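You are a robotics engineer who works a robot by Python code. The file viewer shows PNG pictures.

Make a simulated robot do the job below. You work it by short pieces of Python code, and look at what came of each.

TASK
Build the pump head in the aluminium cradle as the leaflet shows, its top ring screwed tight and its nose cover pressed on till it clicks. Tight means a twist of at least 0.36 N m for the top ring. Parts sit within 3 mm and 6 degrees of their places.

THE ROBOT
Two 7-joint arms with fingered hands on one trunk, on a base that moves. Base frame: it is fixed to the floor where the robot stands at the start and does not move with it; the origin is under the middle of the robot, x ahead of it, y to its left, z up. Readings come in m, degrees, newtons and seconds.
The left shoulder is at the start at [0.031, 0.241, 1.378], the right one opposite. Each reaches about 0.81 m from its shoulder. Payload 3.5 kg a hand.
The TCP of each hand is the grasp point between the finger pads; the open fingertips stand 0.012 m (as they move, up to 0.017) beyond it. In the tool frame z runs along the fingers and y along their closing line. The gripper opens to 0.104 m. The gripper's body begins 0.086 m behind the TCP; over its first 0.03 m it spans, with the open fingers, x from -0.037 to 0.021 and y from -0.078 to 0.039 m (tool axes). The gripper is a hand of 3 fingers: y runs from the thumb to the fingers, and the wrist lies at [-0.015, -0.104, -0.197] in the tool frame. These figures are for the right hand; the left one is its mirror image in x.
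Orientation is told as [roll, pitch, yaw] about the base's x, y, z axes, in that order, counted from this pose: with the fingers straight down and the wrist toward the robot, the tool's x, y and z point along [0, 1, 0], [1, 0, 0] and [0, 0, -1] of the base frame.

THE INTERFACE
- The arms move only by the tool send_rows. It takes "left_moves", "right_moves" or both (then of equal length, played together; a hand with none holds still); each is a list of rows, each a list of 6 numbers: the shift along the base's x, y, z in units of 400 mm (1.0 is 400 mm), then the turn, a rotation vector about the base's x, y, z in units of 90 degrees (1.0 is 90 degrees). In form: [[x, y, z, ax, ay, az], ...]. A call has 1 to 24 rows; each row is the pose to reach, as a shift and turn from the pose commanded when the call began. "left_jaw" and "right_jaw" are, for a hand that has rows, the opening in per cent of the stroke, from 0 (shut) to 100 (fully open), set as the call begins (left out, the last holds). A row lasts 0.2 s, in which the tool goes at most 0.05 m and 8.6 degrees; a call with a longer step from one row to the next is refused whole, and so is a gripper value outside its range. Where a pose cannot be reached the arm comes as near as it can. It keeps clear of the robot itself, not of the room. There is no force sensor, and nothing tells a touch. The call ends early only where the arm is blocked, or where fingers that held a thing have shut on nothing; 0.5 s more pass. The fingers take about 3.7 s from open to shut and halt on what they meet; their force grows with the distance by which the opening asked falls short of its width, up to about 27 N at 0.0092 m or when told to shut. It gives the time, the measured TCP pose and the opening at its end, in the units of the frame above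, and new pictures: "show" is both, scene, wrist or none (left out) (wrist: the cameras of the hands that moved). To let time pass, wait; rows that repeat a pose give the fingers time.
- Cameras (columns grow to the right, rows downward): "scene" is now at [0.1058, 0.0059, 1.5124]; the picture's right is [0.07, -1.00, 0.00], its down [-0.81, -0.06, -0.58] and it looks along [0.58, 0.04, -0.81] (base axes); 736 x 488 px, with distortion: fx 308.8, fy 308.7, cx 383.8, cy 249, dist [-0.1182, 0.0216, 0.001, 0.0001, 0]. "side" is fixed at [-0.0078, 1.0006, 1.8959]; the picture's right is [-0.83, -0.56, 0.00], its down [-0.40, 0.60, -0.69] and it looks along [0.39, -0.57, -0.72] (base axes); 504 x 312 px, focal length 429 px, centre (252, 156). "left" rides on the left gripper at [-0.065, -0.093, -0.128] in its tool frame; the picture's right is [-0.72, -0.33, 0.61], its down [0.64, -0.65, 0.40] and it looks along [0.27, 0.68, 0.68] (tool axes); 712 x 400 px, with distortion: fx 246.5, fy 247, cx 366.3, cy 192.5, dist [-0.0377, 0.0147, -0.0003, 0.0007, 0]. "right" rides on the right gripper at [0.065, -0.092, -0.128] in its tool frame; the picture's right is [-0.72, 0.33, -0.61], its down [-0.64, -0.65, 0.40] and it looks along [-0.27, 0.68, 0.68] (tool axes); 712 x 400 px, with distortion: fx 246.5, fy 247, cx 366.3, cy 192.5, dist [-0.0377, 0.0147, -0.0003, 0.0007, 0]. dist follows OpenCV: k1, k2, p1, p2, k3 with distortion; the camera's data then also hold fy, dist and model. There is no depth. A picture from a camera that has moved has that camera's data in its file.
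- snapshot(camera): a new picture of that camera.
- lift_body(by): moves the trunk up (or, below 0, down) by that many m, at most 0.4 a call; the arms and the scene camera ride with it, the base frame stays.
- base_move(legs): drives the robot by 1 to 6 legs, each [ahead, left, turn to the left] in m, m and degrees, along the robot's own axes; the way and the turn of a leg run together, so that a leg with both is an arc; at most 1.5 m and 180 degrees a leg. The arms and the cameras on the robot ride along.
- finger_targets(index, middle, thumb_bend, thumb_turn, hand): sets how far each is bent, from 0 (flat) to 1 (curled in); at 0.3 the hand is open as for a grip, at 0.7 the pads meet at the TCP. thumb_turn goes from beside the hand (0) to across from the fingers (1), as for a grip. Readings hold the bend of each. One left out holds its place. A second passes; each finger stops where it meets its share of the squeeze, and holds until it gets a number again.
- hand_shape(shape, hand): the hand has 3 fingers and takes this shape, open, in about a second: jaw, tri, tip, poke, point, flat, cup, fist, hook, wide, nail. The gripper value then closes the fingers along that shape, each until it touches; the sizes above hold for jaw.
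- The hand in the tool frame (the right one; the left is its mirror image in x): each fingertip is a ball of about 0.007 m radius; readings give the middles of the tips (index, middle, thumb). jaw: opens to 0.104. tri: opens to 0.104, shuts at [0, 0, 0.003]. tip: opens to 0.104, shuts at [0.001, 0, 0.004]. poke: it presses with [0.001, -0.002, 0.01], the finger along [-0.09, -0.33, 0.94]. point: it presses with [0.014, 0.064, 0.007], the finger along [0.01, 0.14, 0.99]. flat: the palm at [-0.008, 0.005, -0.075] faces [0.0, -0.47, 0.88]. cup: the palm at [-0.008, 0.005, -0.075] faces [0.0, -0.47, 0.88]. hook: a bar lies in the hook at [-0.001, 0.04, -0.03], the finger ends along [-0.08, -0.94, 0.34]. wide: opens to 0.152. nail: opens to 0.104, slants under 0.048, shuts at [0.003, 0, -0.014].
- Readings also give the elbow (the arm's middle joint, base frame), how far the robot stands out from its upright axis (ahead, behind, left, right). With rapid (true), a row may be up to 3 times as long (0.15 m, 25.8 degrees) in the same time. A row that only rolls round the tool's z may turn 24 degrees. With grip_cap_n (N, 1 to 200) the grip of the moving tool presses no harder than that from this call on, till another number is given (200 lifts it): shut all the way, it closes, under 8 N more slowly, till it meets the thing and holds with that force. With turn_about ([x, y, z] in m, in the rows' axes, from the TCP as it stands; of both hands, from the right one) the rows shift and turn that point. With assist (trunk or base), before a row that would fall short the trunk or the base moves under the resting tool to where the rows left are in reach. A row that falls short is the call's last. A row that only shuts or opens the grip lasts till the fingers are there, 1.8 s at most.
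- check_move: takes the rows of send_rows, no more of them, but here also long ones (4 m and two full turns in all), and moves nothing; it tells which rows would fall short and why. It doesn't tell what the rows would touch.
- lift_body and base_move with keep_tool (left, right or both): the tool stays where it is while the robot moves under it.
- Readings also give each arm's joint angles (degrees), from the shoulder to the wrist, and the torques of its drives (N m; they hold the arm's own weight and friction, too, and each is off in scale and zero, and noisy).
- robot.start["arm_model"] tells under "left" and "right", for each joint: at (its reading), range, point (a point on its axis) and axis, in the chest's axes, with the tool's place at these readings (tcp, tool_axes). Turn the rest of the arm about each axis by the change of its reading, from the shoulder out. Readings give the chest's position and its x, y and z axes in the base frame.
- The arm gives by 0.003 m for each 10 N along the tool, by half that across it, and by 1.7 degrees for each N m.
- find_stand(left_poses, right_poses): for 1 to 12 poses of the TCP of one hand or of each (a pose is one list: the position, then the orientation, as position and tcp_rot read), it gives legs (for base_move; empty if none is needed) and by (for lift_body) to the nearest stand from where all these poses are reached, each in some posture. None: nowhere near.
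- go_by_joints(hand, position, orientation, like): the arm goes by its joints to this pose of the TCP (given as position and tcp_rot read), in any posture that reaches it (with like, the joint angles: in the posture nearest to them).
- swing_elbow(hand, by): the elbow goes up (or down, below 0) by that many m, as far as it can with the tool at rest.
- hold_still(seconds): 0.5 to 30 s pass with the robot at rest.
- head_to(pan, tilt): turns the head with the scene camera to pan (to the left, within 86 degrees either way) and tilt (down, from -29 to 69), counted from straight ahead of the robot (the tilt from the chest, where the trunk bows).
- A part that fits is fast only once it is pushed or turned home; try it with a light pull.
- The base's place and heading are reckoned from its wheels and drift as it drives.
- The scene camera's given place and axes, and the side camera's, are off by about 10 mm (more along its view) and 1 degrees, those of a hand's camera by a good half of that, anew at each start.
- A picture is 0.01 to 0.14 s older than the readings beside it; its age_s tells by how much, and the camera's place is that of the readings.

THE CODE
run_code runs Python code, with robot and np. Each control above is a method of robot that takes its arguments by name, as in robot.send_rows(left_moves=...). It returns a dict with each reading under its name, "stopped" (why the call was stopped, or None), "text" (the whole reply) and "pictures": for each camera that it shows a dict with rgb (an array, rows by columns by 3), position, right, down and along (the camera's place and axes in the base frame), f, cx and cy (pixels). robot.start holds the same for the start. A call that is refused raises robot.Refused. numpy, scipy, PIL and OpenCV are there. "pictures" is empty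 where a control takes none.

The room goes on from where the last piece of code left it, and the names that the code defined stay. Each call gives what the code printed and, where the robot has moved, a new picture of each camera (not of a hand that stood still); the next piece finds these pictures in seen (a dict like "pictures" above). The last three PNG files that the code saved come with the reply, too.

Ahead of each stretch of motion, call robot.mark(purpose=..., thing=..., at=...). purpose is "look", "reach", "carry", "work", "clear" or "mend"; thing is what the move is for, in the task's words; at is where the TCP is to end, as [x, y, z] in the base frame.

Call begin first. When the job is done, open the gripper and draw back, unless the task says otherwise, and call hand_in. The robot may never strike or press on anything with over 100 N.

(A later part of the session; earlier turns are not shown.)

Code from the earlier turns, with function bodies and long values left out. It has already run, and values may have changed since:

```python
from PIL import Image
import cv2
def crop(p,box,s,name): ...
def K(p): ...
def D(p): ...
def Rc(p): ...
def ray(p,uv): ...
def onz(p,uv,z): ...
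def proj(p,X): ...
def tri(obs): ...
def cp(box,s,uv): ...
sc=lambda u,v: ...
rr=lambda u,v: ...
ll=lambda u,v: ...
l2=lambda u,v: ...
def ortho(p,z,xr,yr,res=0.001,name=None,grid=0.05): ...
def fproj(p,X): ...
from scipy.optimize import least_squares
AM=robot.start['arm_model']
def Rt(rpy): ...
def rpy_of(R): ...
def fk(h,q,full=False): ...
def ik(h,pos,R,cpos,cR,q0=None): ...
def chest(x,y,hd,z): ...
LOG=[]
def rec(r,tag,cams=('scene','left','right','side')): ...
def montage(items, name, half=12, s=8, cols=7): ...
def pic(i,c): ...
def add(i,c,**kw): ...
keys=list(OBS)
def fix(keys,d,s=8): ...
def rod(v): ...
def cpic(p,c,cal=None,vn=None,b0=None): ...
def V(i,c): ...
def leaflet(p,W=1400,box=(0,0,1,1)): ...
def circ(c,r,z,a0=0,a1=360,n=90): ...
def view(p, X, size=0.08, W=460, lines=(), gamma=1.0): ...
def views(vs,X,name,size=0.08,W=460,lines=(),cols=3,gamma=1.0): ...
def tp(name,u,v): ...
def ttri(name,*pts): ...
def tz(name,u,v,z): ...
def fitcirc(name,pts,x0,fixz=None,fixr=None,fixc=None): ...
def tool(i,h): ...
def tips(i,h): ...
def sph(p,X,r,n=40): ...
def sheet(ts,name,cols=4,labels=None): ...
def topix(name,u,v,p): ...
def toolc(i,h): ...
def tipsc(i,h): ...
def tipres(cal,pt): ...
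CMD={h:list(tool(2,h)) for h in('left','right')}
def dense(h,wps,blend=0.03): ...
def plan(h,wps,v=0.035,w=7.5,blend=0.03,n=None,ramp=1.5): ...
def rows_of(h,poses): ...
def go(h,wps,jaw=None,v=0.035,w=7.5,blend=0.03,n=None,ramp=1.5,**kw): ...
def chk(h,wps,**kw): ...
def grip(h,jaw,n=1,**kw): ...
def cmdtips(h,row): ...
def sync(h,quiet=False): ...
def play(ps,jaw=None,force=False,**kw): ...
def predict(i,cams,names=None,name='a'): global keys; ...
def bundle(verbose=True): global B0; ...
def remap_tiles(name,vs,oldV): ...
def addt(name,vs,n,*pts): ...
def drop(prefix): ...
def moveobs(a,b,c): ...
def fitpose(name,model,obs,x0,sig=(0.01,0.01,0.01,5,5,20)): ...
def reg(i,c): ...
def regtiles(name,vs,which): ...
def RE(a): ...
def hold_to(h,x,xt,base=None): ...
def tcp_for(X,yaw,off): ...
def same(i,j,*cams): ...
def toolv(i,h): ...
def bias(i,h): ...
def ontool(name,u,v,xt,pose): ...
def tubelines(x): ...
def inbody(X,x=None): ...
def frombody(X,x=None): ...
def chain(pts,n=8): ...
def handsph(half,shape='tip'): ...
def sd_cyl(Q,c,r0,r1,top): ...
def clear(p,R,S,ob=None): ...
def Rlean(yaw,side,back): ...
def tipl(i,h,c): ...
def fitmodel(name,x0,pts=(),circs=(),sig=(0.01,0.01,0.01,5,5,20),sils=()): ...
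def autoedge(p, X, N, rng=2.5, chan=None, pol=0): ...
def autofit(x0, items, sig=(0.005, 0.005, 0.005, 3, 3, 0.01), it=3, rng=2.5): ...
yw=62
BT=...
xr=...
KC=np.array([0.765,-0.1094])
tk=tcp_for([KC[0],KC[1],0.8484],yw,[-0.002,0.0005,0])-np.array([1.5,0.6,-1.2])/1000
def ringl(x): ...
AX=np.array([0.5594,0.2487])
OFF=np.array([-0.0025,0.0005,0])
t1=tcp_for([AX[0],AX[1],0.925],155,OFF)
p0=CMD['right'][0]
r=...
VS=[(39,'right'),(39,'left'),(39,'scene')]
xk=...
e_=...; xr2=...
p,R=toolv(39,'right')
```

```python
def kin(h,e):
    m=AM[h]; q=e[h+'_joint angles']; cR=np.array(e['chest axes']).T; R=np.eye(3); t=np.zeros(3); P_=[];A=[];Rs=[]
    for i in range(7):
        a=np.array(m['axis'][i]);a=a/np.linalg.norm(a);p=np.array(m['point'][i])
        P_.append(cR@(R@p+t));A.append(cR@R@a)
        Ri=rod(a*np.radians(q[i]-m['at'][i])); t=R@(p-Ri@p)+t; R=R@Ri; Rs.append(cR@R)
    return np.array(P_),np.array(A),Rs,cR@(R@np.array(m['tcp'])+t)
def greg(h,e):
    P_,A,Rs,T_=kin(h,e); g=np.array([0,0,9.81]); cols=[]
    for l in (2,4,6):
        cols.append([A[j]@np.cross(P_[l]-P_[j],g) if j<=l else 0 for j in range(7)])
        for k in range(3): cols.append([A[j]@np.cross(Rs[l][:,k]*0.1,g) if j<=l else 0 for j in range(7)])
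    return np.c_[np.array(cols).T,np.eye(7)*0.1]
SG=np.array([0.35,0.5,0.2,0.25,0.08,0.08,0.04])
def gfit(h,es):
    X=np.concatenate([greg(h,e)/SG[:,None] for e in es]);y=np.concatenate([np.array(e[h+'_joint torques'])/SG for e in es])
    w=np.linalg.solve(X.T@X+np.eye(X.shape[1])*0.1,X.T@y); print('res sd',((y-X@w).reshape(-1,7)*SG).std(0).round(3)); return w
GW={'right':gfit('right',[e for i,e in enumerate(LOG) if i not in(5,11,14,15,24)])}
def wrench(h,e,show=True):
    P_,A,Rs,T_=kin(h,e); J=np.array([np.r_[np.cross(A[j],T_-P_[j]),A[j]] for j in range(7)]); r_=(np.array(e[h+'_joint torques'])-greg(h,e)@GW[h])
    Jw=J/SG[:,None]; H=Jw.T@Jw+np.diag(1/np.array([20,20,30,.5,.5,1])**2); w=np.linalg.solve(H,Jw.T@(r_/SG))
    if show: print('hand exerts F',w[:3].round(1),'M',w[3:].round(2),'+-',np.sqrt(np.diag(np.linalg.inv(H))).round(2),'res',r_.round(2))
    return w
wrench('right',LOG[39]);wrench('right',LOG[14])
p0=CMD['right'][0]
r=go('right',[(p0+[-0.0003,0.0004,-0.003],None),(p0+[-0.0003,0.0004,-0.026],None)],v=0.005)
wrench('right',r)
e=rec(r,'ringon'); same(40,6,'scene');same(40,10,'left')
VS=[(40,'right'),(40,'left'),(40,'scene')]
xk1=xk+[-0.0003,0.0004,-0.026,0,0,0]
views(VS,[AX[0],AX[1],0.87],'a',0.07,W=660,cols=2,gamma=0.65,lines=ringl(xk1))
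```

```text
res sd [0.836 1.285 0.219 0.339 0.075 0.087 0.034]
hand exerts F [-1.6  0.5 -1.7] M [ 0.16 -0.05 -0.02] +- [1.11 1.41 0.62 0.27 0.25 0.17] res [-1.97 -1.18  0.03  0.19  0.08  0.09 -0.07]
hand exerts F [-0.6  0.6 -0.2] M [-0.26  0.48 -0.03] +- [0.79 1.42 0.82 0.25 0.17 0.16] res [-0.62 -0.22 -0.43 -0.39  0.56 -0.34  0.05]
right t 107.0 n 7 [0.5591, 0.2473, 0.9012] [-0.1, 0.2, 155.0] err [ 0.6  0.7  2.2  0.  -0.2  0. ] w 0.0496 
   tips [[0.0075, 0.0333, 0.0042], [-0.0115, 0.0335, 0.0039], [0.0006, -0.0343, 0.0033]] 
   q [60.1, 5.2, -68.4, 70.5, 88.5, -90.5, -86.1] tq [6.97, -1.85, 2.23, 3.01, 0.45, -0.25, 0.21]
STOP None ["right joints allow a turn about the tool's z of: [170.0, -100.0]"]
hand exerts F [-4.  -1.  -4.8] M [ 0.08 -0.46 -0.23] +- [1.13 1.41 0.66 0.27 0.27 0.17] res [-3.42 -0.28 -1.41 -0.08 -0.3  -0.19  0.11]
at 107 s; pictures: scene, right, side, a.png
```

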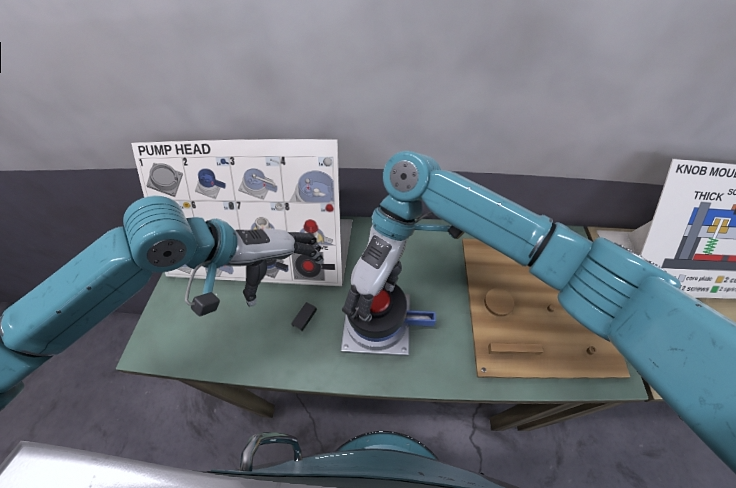

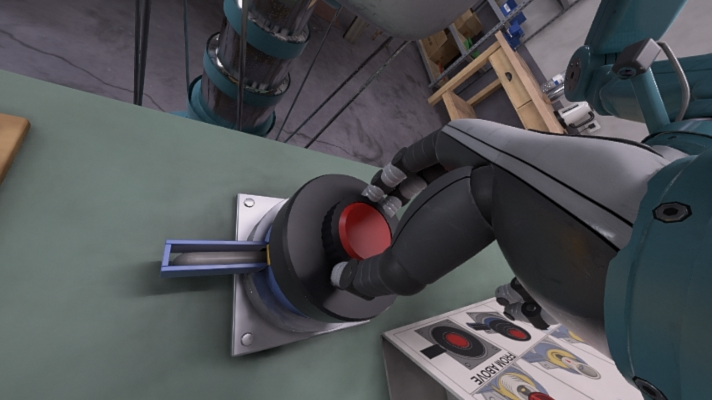

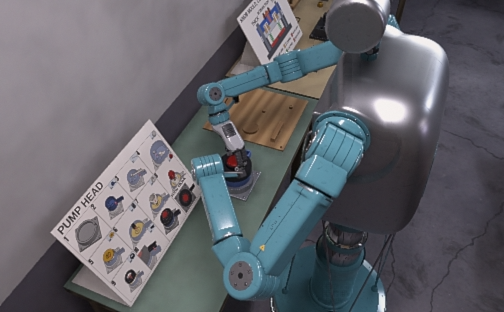

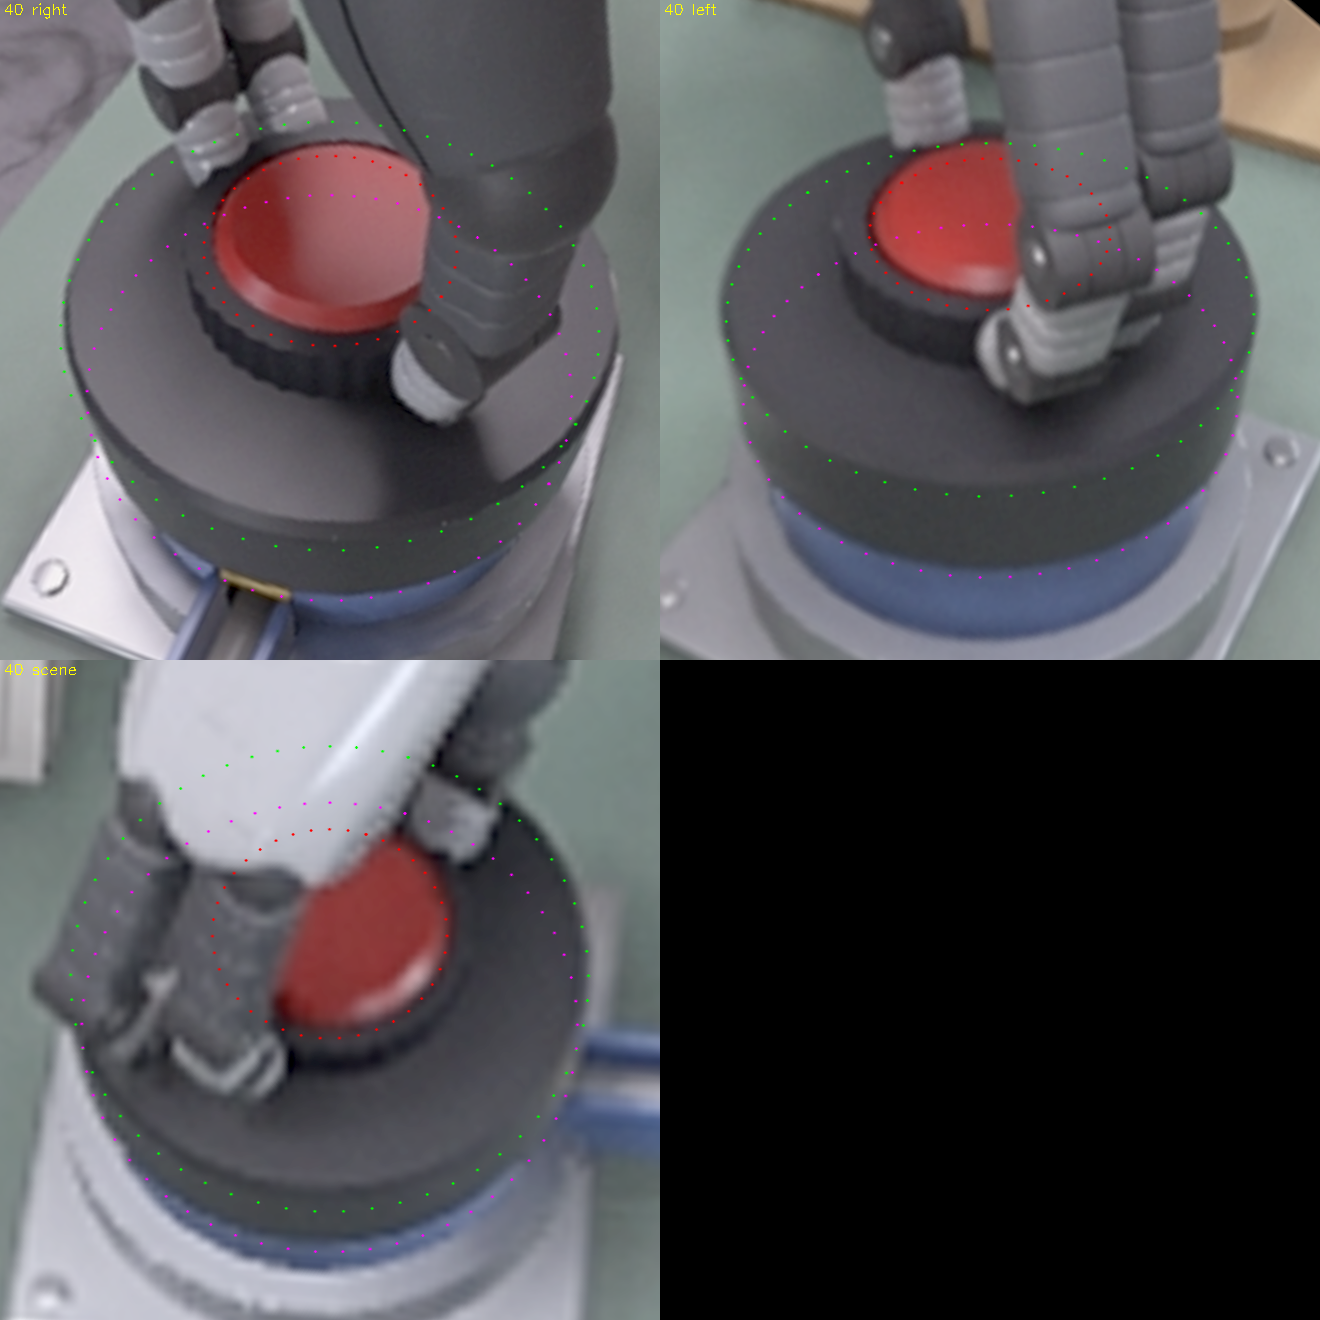

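```python
AX=np.array([0.5593,0.2487]); OFF=np.array([-0.0017,0.0017,0])
def ringpose(yaw,z): return tcp_for([AX[0],AX[1],z],yaw,OFF)-np.array([0.1+(yaw-30)*0.013,-0.1,0])/1000,Rt([0,0,yaw])
print(ringpose(155,0.899)[0],CMD['right'][0])
def turnplan(y0,y1,z0,z1,w=12,ramp=1.5):
    N=int(np.ceil(abs(y1-y0)/w+ramp)); k=np.arange(N)+0.5; sp=np.minimum(1,np.minimum(k,N-k)/ramp); u=np.cumsum(sp)/sp.sum()
    return [ringpose(y0+(y1-y0)*s,z0+(z1-z0)*s) for s in u]
robot.mark(purpose='work',thing='top ring',at=ringpose(5,0.8977)[0].tolist())
r=play({'right':turnplan(155,5,0.899,0.8977,w=8.3)}); wrench('right',r)
e=rec(r,'turn1'); same(41,6,'scene');same(41,10,'left')
def ringfit(i,x0):
    return autofit(x0,[((i,'left'),0.0537,0.0,75,180,1,(-1,0,1))],sig=(1e-4,1e-4,0.01,.01,.01,.01))
for i in(40,41): print(i,*ringfit(i,[AX[0],AX[1],0.858,0,0,0]))
VS=[(41,'right'),(41,'left'),(40,'left')]
views(VS,[AX[0],AX[1],0.865],'a',0.08,W=660,cols=2,gamma=0.65)
def handcrop(ids,name='b',box=(290,170,410,310),s=5):
    Image.fromarray(np.hstack([cv2.resize((255*(pic(i,'right')['rgb'][box[1]:box[3],box[0]:box[2]]/255.)**0.55).astype(np.uint8),None,fx=s,fy=s,interpolation=cv2.INTER_CUBIC) for i in ids])).save(name+'.png')
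handcrop([40,41])
```

```text
[0.5584 0.2465 0.899 ] [0.5585 0.2466 0.899 ]
right t 111.3 n 20 [0.5591, 0.2511, 0.8999] [0.0, -0.1, 5.4] err [ 1.4  0.8  2.2  0.  -0.1  0.4] w 0.0497 
   tips [[0.0057, 0.0333, 0.0037], [-0.0115, 0.0335, 0.0039], [0.0012, -0.033, 0.0031]] 
   q [26.9, -0.6, -61.3, 107.5, -15.0, -103.0, 61.5] tq [3.22, -5.51, 0.62, 3.21, 0.23, -0.45, 0.12]
STOP None ["right joints allow a turn about the tool's z of: [20.0, -250.0]"]
hand exerts F [-2.   3.1 -2.1] M [-0.86  0.58 -0.54] +- [0.75 1.36 0.78 0.27 0.18 0.14] res [-2.09 -1.35 -0.77 -1.38  0.9  -0.81  0.02]
40 [ 0.5593  0.2487  0.8579 -0.0001  0.0002 -0.    ] [(17, 0.08, 0.44)]
41 [ 0.5594  0.2488  0.8568 -0.0003  0.0003 -0.    ] [(17, 0.04, 0.47)]
at 111 s; pictures: scene, right, side, a.png, b.png
```

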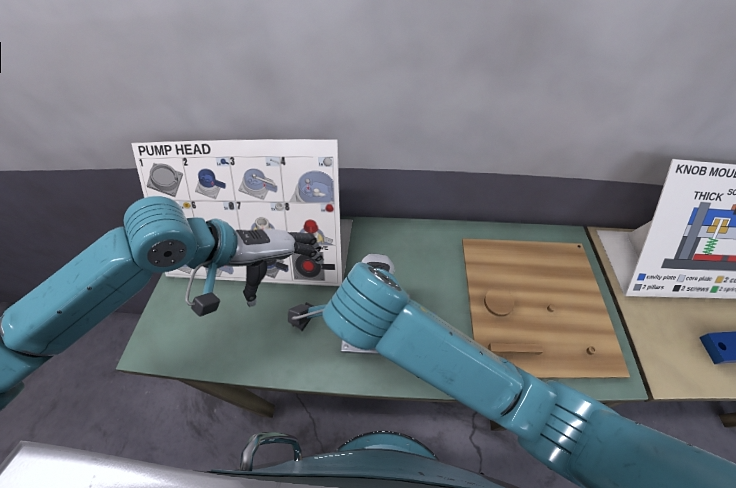

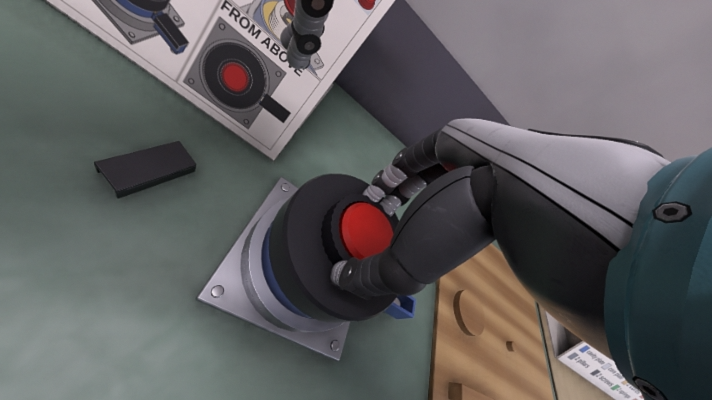

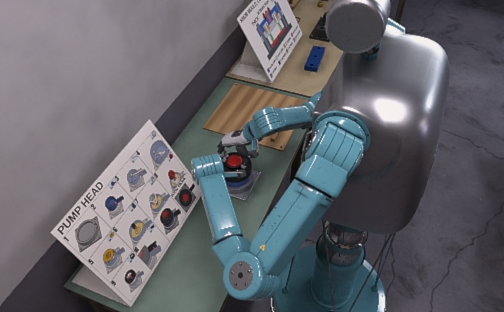

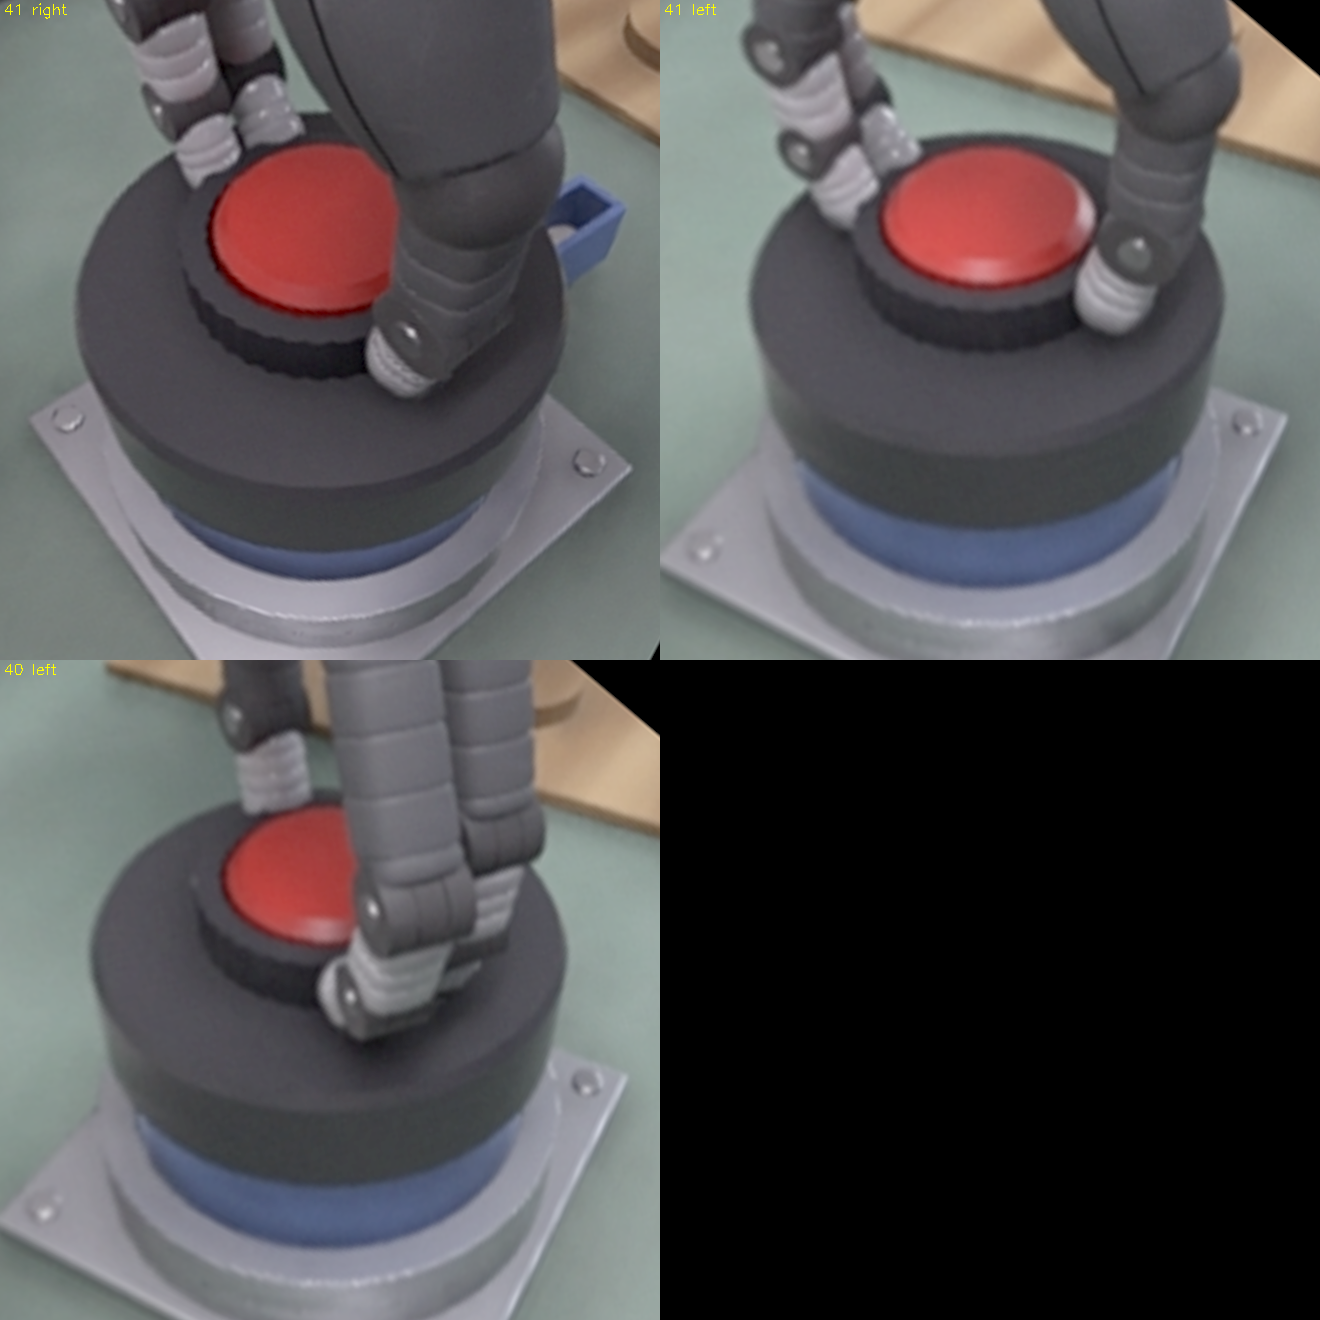

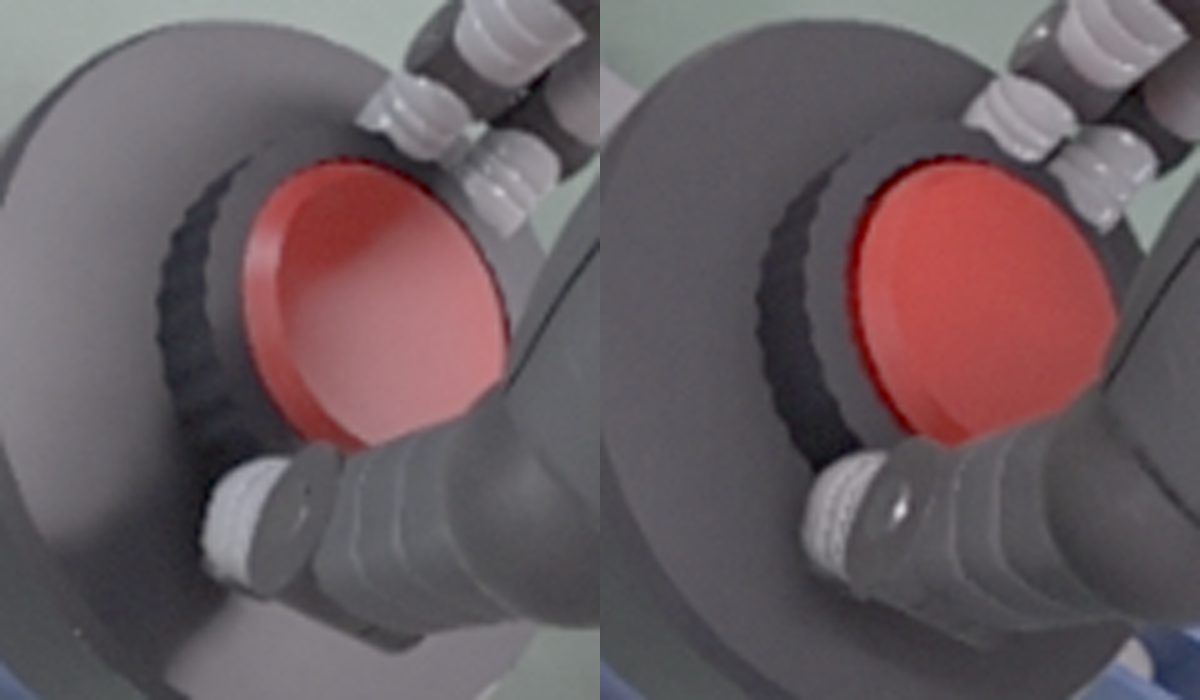

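```python
def gfit2(h,es):
    X=np.array([greg(h,e) for e in es]);Y=np.array([e[h+'_joint torques'] for e in es]); n=X.shape[2]
    f=lambda x:np.r_[(((X@x[:n])*(1+x[n:])-Y)/SG).ravel(),x[:n]*0.3,x[n:]/0.15]
    s=least_squares(f,np.r_[gfit(h,es),np.zeros(7)]); res=(s.fun[:Y.size].reshape(-1,7)*SG); print('sd',res.std(0).round(3),'scale',s.x[n:].round(2)); return s.x,res
gx,res=gfit2('right',[e for i,e in enumerate(LOG[:40]) if i not in(5,11,14,15,24)])
print(gx.round(2)); print(res[:,:2].round(1).T)
print(kin('right',LOG[0])[1])
```

```text
res sd [0.836 1.285 0.219 0.339 0.075 0.087 0.034]
sd [0.209 0.435 0.157 0.238 0.068 0.075 0.034] scale [-0.33  0.32 -0.19 -0.09  0.2  -0.09  0.01]
[ 3.51  1.21  0.34 -3.69  0.24  0.29  0.03  0.55  1.53  0.22  0.09 -0.23  2.68  1.99 -0.86  4.91  0.72  0.59  0.44 -0.33  0.32 -0.19 -0.09  0.2  -0.09  0.01]
[[-0.2 -0.3 -0.  -0.4  0.1 -0.4 -0.1 -0.   0.2  0.1  0.   0.1  0.1 -0.  -0.2 -0.3 -0.1 -0.   0.  -0.4 -0.2  0.1  0.1  0.2  0.3 -0.   0.2  0.3 -0.4 -0.1  0.3
   0.1  0.4 -0.1  0.1]
 [ 0.5 -0.2 -0.5  0.8  0.4 -0.3  0.1 -0.1  0.   0.5 -0.1  0.1 -0.3 -0.9 -0.5  0.8 -0.2 -0.5  0.7 -0.2  0.2 -0.2 -0.2 -0.   0.8 -0.4 -0.4 -0.3  0.2  0.1 -0.2
   0.7 -0.8  0.1  0.1]]
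[[ 0.     -1.      0.    ]
 [-0.9667  0.     -0.2559]
 [ 0.2559  0.0088 -0.9666]
 [ 0.3907 -0.9156  0.0951]
 [ 0.4653  0.2856  0.8378]
 [ 0.2482 -0.9507  0.1861]
 [ 0.6002  0.0001 -0.7998]]
at 111 s; pictures: none, as the robot has not moved
```

```python
SG2=np.array([0.25,0.45,0.17,0.25,0.075,0.08,0.037]); GX={'right':gx}
def wrench(h,e,show=True,prior=(20,20,30,.4,.4,1)):
    g=GX[h]; P_,A,Rs,T_=kin(h,e); J=np.array([np.r_[np.cross(A[j],T_-P_[j]),A[j]] for j in range(7)]); sc_=1+g[-7:]
    r_=np.array(e[h+'_joint torques'])/sc_-greg(h,e)@g[:-7]; sg=SG2/sc_
    Jw=J/sg[:,None]; H=Jw.T@Jw+np.diag(1/np.array(prior)**2); w=np.linalg.solve(H,Jw.T@(r_/sg))
    if show: print('hand exerts F',w[:3].round(1),'M',w[3:].round(2),'+-',np.sqrt(np.diag(np.linalg.inv(H))).round(2),'res',r_.round(2))
    return w
for i in(39,40,41): wrench('right',LOG[i])
def regrip(y0,y1,z0,z1,cap=18):
    robot.mark(purpose='reach',thing='top ring',at=ringpose(y1,z1)[0].tolist())
    r=play({'right':[ringpose(y0,z0+0.002)]},{'right':68},quiet=True); print('w',r['right_grip_width'])
    if r['right_grip_width']<0.063: r=grip('right',68,quiet=True)
    ps=turnplan(y0,y1,z0+0.003,z1,w=15,ramp=2)
    try: r=play({'right':ps})
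    except robot.Refused as ex: print(ex); r=play({'right':ps},rapid=True)
    wrench('right',r)
    r=grip('right',30,grip_cap_n=cap); wrench('right',r); return r
r=regrip(5,155,0.8977,0.8985)
e=rec(r,'regrip1'); same(42,6,'scene');same(42,10,'left'); print(*ringfit(42,[AX[0],AX[1],0.857,0,0,0]))
robot.mark(purpose='work',thing='top ring',at=ringpose(5,0.8973)[0].tolist())
r=play({'right':turnplan(155,5,0.8985,0.8973,w=8.3)}); wrench('right',r)
e=rec(r,'turn2'); same(43,6,'scene');same(43,10,'left'); print(*ringfit(43,[AX[0],AX[1],0.856,0,0,0]))
views([(43,'right'),(43,'left')],[AX[0],AX[1],0.865],'a',0.08,W=660,cols=2,gamma=0.65)
handcrop([42,43])
```

```text
hand exerts F [ 0.1 -0.1  0.4] M [0.09 0.02 0.04] +- [1.05 1.11 0.64 0.22 0.24 0.14] res [-0.13 -0.1   0.31  0.11  0.04  0.01 -0.07]
hand exerts F [-2.9 -1.6 -4.1] M [ 0.06 -0.28 -0.16] +- [1.06 1.11 0.68 0.22 0.25 0.14] res [-2.45  0.62 -1.5  -0.24 -0.28 -0.31  0.11]
hand exerts F [-3.1  0.6 -3.9] M [-0.45  0.14 -0.41] +- [0.77 1.17 0.77 0.23 0.16 0.12] res [-2.77  0.35 -0.99 -1.65  0.81 -0.96  0.02]
STOP None ["right joints allow a turn about the tool's z of: [20.0, -250.0]"]
w 0.0556
STOP None ["right joints allow a turn about the tool's z of: [20.0, -250.0]"]
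right t 115.2 n 12 [0.5582, 0.2454, 0.8979] [-0.1, -0.4, 155.2] err [-0.2 -1.1 -0.6  0.3  0.3  0.2] w 0.0718 
   tips [[0.0067, 0.0435, 0.0041], [-0.0108, 0.043, 0.0045], [0.0003, -0.0428, 0.0029]] 
   q [60.7, 5.5, -69.9, 70.0, 90.1, -89.5, -86.8] tq [8.5, -2.77, 2.96, 2.75, 0.49, -0.38, 0.12]
STOP None ["right joints allow a turn about the tool's z of: [170.0, -100.0]"]
hand exerts F [ 0.4  0.4 -0.9] M [-0.47  0.08  0.29] +- [1.07 1.12 0.68 0.21 0.25 0.15] res [-0.22 -0.14 -0.65 -0.45 -0.25 -0.45  0.02]
right t 116.4 n 1 [0.5583, 0.2449, 0.898] [0.1, -0.1, 155.0] err [-0.1 -1.6 -0.5 -0.   0.1  0. ] w 0.0501 
   tips [[0.0063, 0.0319, 0.0043], [-0.0106, 0.0326, 0.0042], [-0.0004, -0.0337, 0.0037]] 
   q [60.7, 5.6, -69.9, 70.1, 89.9, -89.5, -86.4] tq [8.61, -2.16, 2.9, 3.18, 0.51, 0.14, 0.1]
STOP None ["right joints allow a turn about the tool's z of: [170.0, -100.0]"]
hand exerts F [-0.7  0.  -1.5] M [ 0.02 -0.23 -0.08] +- [1.07 1.11 0.68 0.21 0.25 0.15] res [-0.06  0.31 -0.73  0.03 -0.23  0.13 -0.  ]
[ 0.5594  0.2488  0.8567 -0.0002  0.0003 -0.    ] [(17, 0.04, 0.36)]
right t 120.7 n 20 [0.5594, 0.2506, 0.8995] [0.3, -0.1, 5.5] err [ 1.7  0.3  2.2  0.3 -0.1  0.5] w 0.0486 
   tips [[0.0063, 0.0319, 0.0043], [-0.0106, 0.0326, 0.0042], [0.0025, -0.0346, 0.0029]] 
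   q [28.0, 0.3, -62.5, 107.7, -13.6, -103.0, 63.2] tq [4.05, -4.49, 1.5, 3.94, -0.24, -0.78, -0.05]
STOP None ["right joints allow a turn about the tool's z of: [20.0, -250.0]"]
hand exerts F [-2.5 -3.4  0.2] M [-0.28  0.39 -0.18] +- [0.77 1.18 0.77 0.23 0.16 0.12] res [-1.65  0.97 -0.07 -0.81  0.42 -1.31 -0.15]
[ 0.5592  0.2487  0.8573  0.0002 -0.0002  0.    ] [(17, -0.0, 0.38)]
at 121 s; pictures: scene, side, a.png, b.png
```

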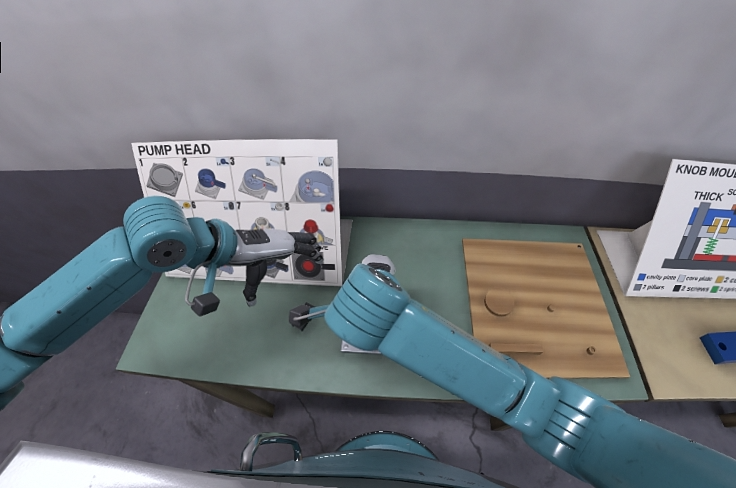

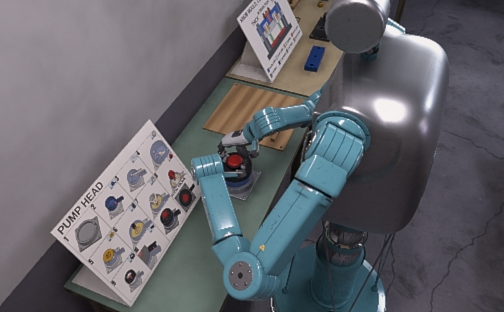

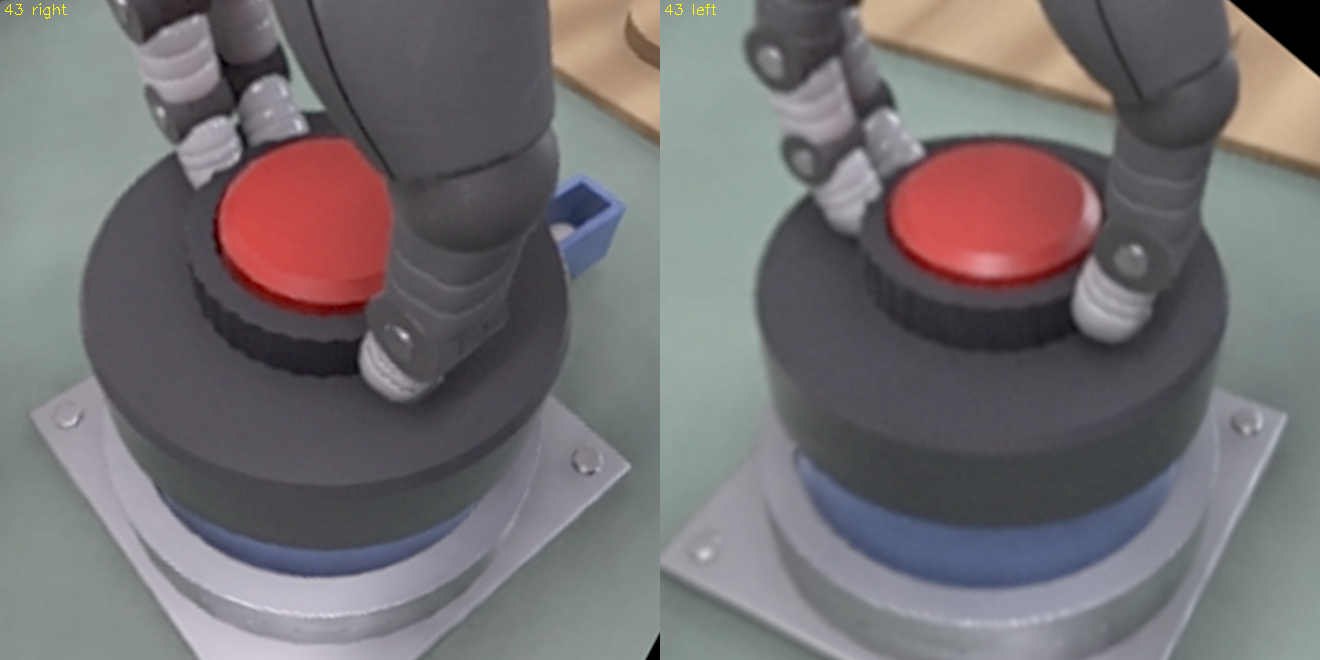

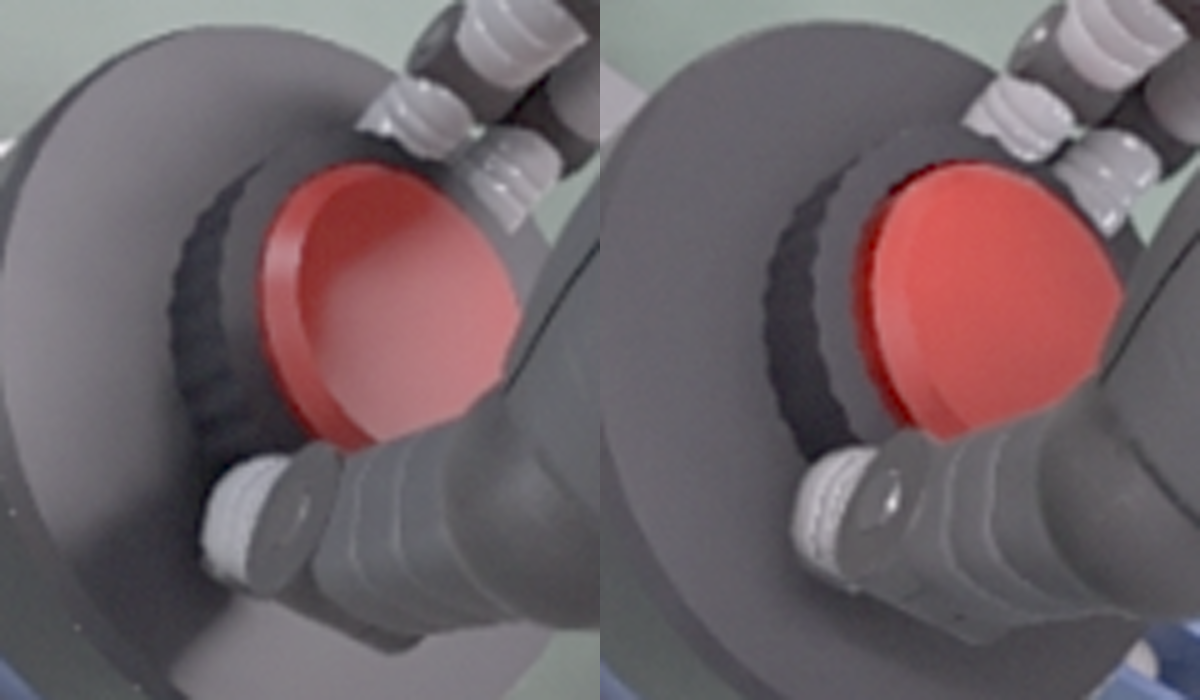

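```python
def ringpose(yaw,z):
    s=(155-yaw)/150
    return tcp_for([AX[0],AX[1],z],yaw,OFF)-np.array([0.1+(yaw-30)*0.013,-0.1,0])/1000+np.array([0.0003+0.0004*s,0.0004+0.0005*s,0]),Rt([0,0,yaw])
def regrip(y0,y1,z0,z1,cap=18):
    robot.mark(purpose='reach',thing='top ring',at=ringpose(y1,z1)[0].tolist())
    r=grip('right',68,quiet=True); print('w',r['right_grip_width'])
    r=play({'right':turnplan(y0,y1,z0+0.003,z1,w=17,ramp=2)})
    wrench('right',r); e=rec(r,'free'); i=len(LOG)-1; same(i,6,'scene');same(i,10,'left'); print('free ring',*ringfit(i,[AX[0],AX[1],0.856,0,0,0]))
    r=grip('right',30,grip_cap_n=cap); wrench('right',r); e=rec(r,'regrip'); i+=1; same(i,6,'scene');same(i,10,'left'); return r
def stroke(y0,y1,z0,z1,w=10):
    robot.mark(purpose='work',thing='top ring',at=ringpose(y1,z1)[0].tolist())
    r=play({'right':turnplan(y0,y1,z0,z1,w=w)}); w_=wrench('right',r)
    e=rec(r,'turn'); i=len(LOG)-1; same(i,6,'scene');same(i,10,'left'); print(i,*ringfit(i,[AX[0],AX[1],0.8555,0,0,0])); return w_
r=regrip(5,155,0.8973,0.8975,16)
w_=stroke(155,80,0.8968,0.8958)
i=len(LOG)-1
views([(i,'right'),(i,'left')],[AX[0],AX[1],0.865],'a',0.08,W=660,cols=2,gamma=0.65)
handcrop([i-1,i])
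```

```text
STOP None ["right joints allow a turn about the tool's z of: [20.0, -250.0]"]
w 0.0757
right t 125.0 n 11 [0.559, 0.2467, 0.8971] [0.1, 0.2, 155.4] err [ 0.3 -0.2 -0.4 -0.2 -0.1  0.4] w 0.0622 
   tips [[0.0069, 0.0369, 0.004], [-0.0111, 0.0398, 0.004], [0.0008, -0.0359, 0.0044]] 
   q [61.6, 5.4, -71.4, 69.6, 90.8, -88.8, -86.9] tq [8.81, -3.03, 3.37, 3.49, 0.69, 0.08, 0.16]
STOP None ["right joints allow a turn about the tool's z of: [170.0, -100.0]"]
hand exerts F [-1.2  0.4  0.4] M [-0.11 -0.34 -0.07] +- [1.06 1.12 0.69 0.22 0.25 0.14] res [ 0.18 -0.36 -0.19  0.45 -0.07  0.07  0.06]
free ring [ 0.5593  0.2487  0.8553 -0.0001  0.      0.    ] [(17, -0.04, 0.29)]
right t 126.2 n 1 [0.559, 0.2468, 0.897] [0.1, 0.2, 155.3] err [ 0.3 -0.1 -0.5 -0.2 -0.1  0.3] w 0.0513 
   tips [[0.0055, 0.0318, 0.0044], [-0.0109, 0.0334, 0.0038], [0.0003, -0.0346, 0.003]] 
   q [61.5, 5.5, -71.3, 69.6, 90.8, -88.8, -86.8] tq [8.75, -2.52, 3.53, 2.83, 0.5, 0.0, 0.12]
STOP None ["right joints allow a turn about the tool's z of: [170.0, -100.0]"]
hand exerts F [ 0.9  0.5 -0.4] M [-0.19  0.01  0.06] +- [1.06 1.12 0.69 0.22 0.25 0.14] res [ 0.09  0.01  0.01 -0.28 -0.24 -0.02  0.02]
right t 128.4 n 9 [0.5569, 0.25, 0.897] [0.1, -0.2, 80.1] err [-0.2  1.9  1.2  0.2  0.1  0.1] w 0.0503 
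   tips [[0.0053, 0.0332, 0.0035], [-0.0109, 0.0334, 0.0038], [0.0003, -0.0346, 0.003]] 
   q [45.4, 21.3, -66.5, 107.0, 45.8, -65.2, 1.1] tq [6.28, 1.01, 2.62, 2.6, -0.12, -0.18, 0.01]
STOP None ["right joints allow a turn about the tool's z of: [100.0, -170.0]"]
hand exerts F [ 0.9 -1.5 -3.4] M [-0.31  0.19  0.11] +- [0.88 1.12 0.75 0.22 0.18 0.11] res [-0.81  1.68 -1.16 -1.59 -0.1  -0.97 -0.09]
46 [ 0.5593  0.2487  0.8552 -0.0002  0.0002  0.    ] [(17, -0.06, 0.45)]
at 128 s; pictures: scene, right, side, a.png, b.png
```

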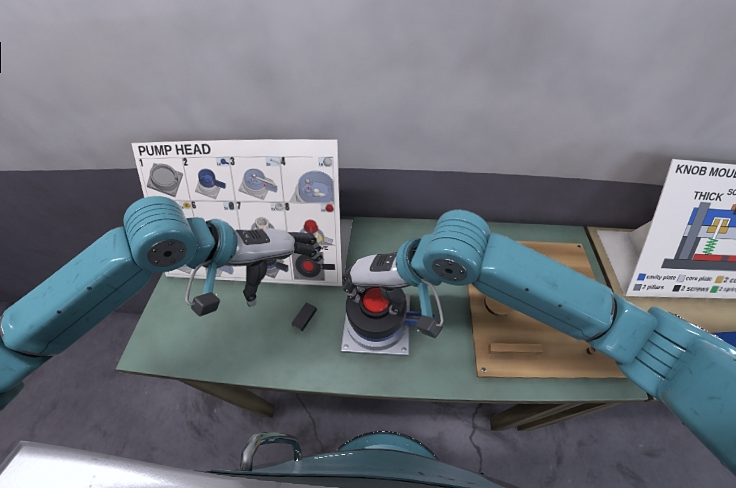

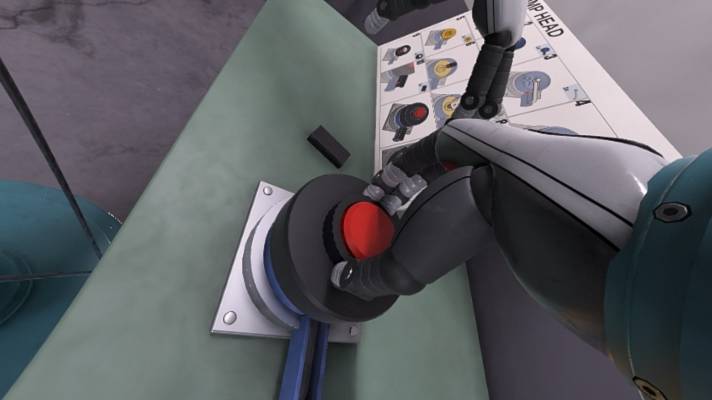

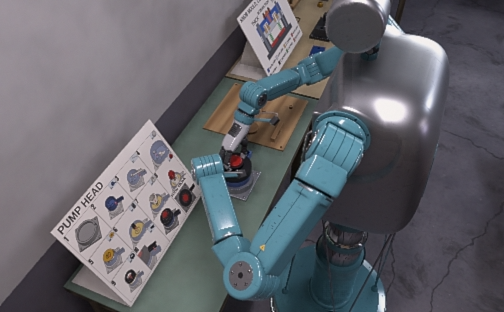

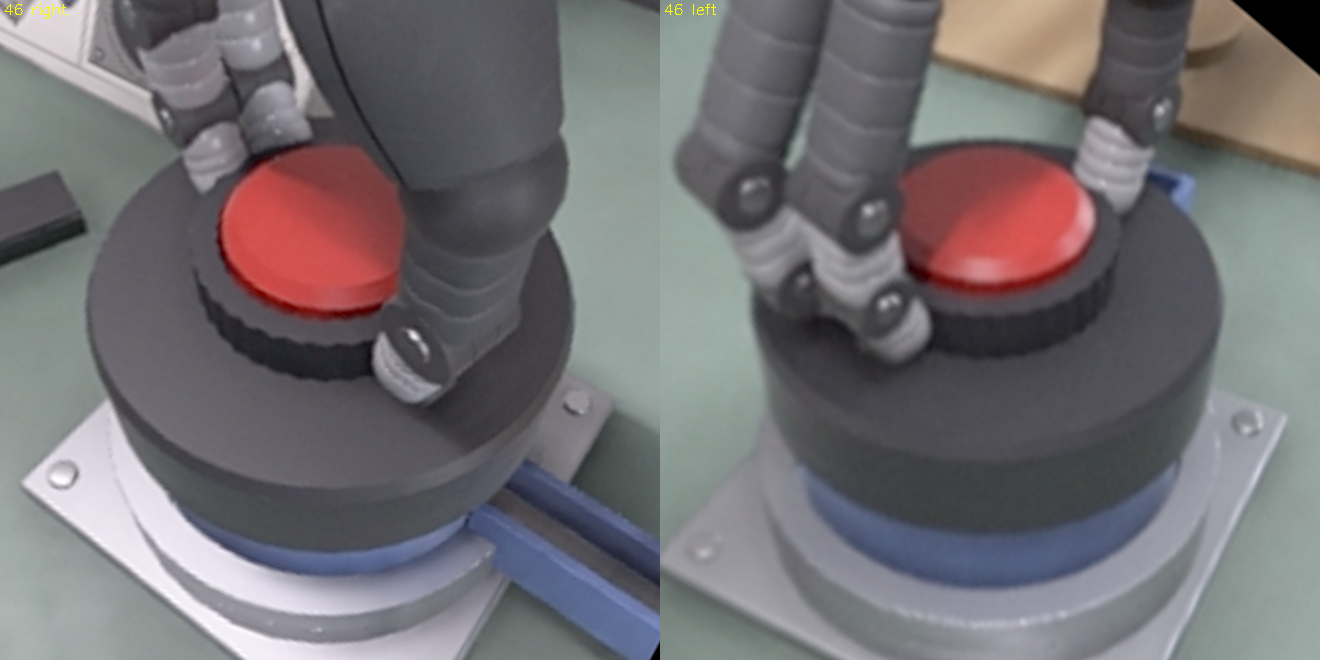

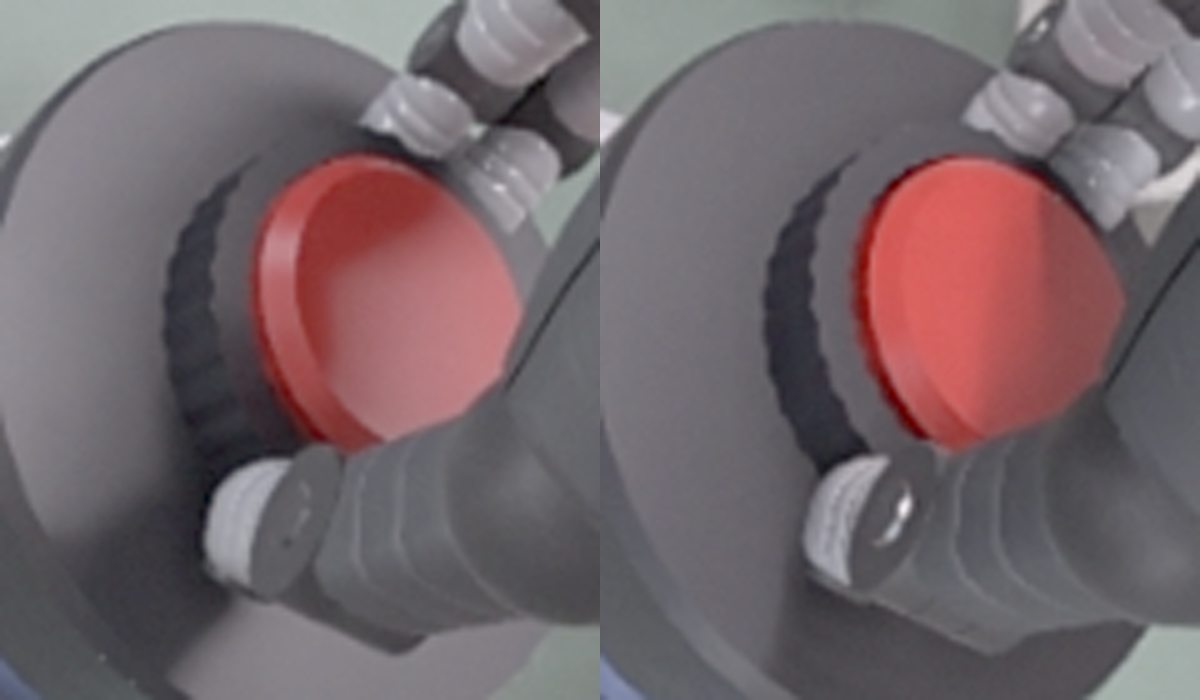

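```python
w_=stroke(80,5,0.8958,0.8948)
i=len(LOG)-1
views([(i,'right'),(i,'left')],[AX[0],AX[1],0.865],'a',0.08,W=660,cols=2,gamma=0.65)
handcrop([i-1,i])
```

```text
right t 130.6 n 9 [0.5591, 0.2526, 0.8963] [0.3, 0.1, 5.4] err [0.7 1.4 1.5 0.3 0.1 0.4] w 0.0503 
   tips [[0.0053, 0.0332, 0.0035], [-0.0109, 0.0334, 0.0038], [0.0008, -0.0346, 0.0029]] 
   q [29.0, 0.8, -63.3, 107.0, -12.3, -102.9, 64.7] tq [3.96, -5.24, 1.23, 3.48, 0.07, -0.4, 0.11]
STOP None ["right joints allow a turn about the tool's z of: [20.0, -250.0]"]
hand exerts F [-1.9  0.1 -2.3] M [-0.41  0.37 -0.34] +- [0.76 1.18 0.77 0.23 0.16 0.12] res [-1.93  0.32 -0.53 -1.3   0.69 -0.87  0.01]
47 [ 0.5594  0.2487  0.8542 -0.0002  0.0002 -0.    ] [(17, 0.01, 0.43)]
at 131 s; pictures: scene, right, side, a.png, b.png
```

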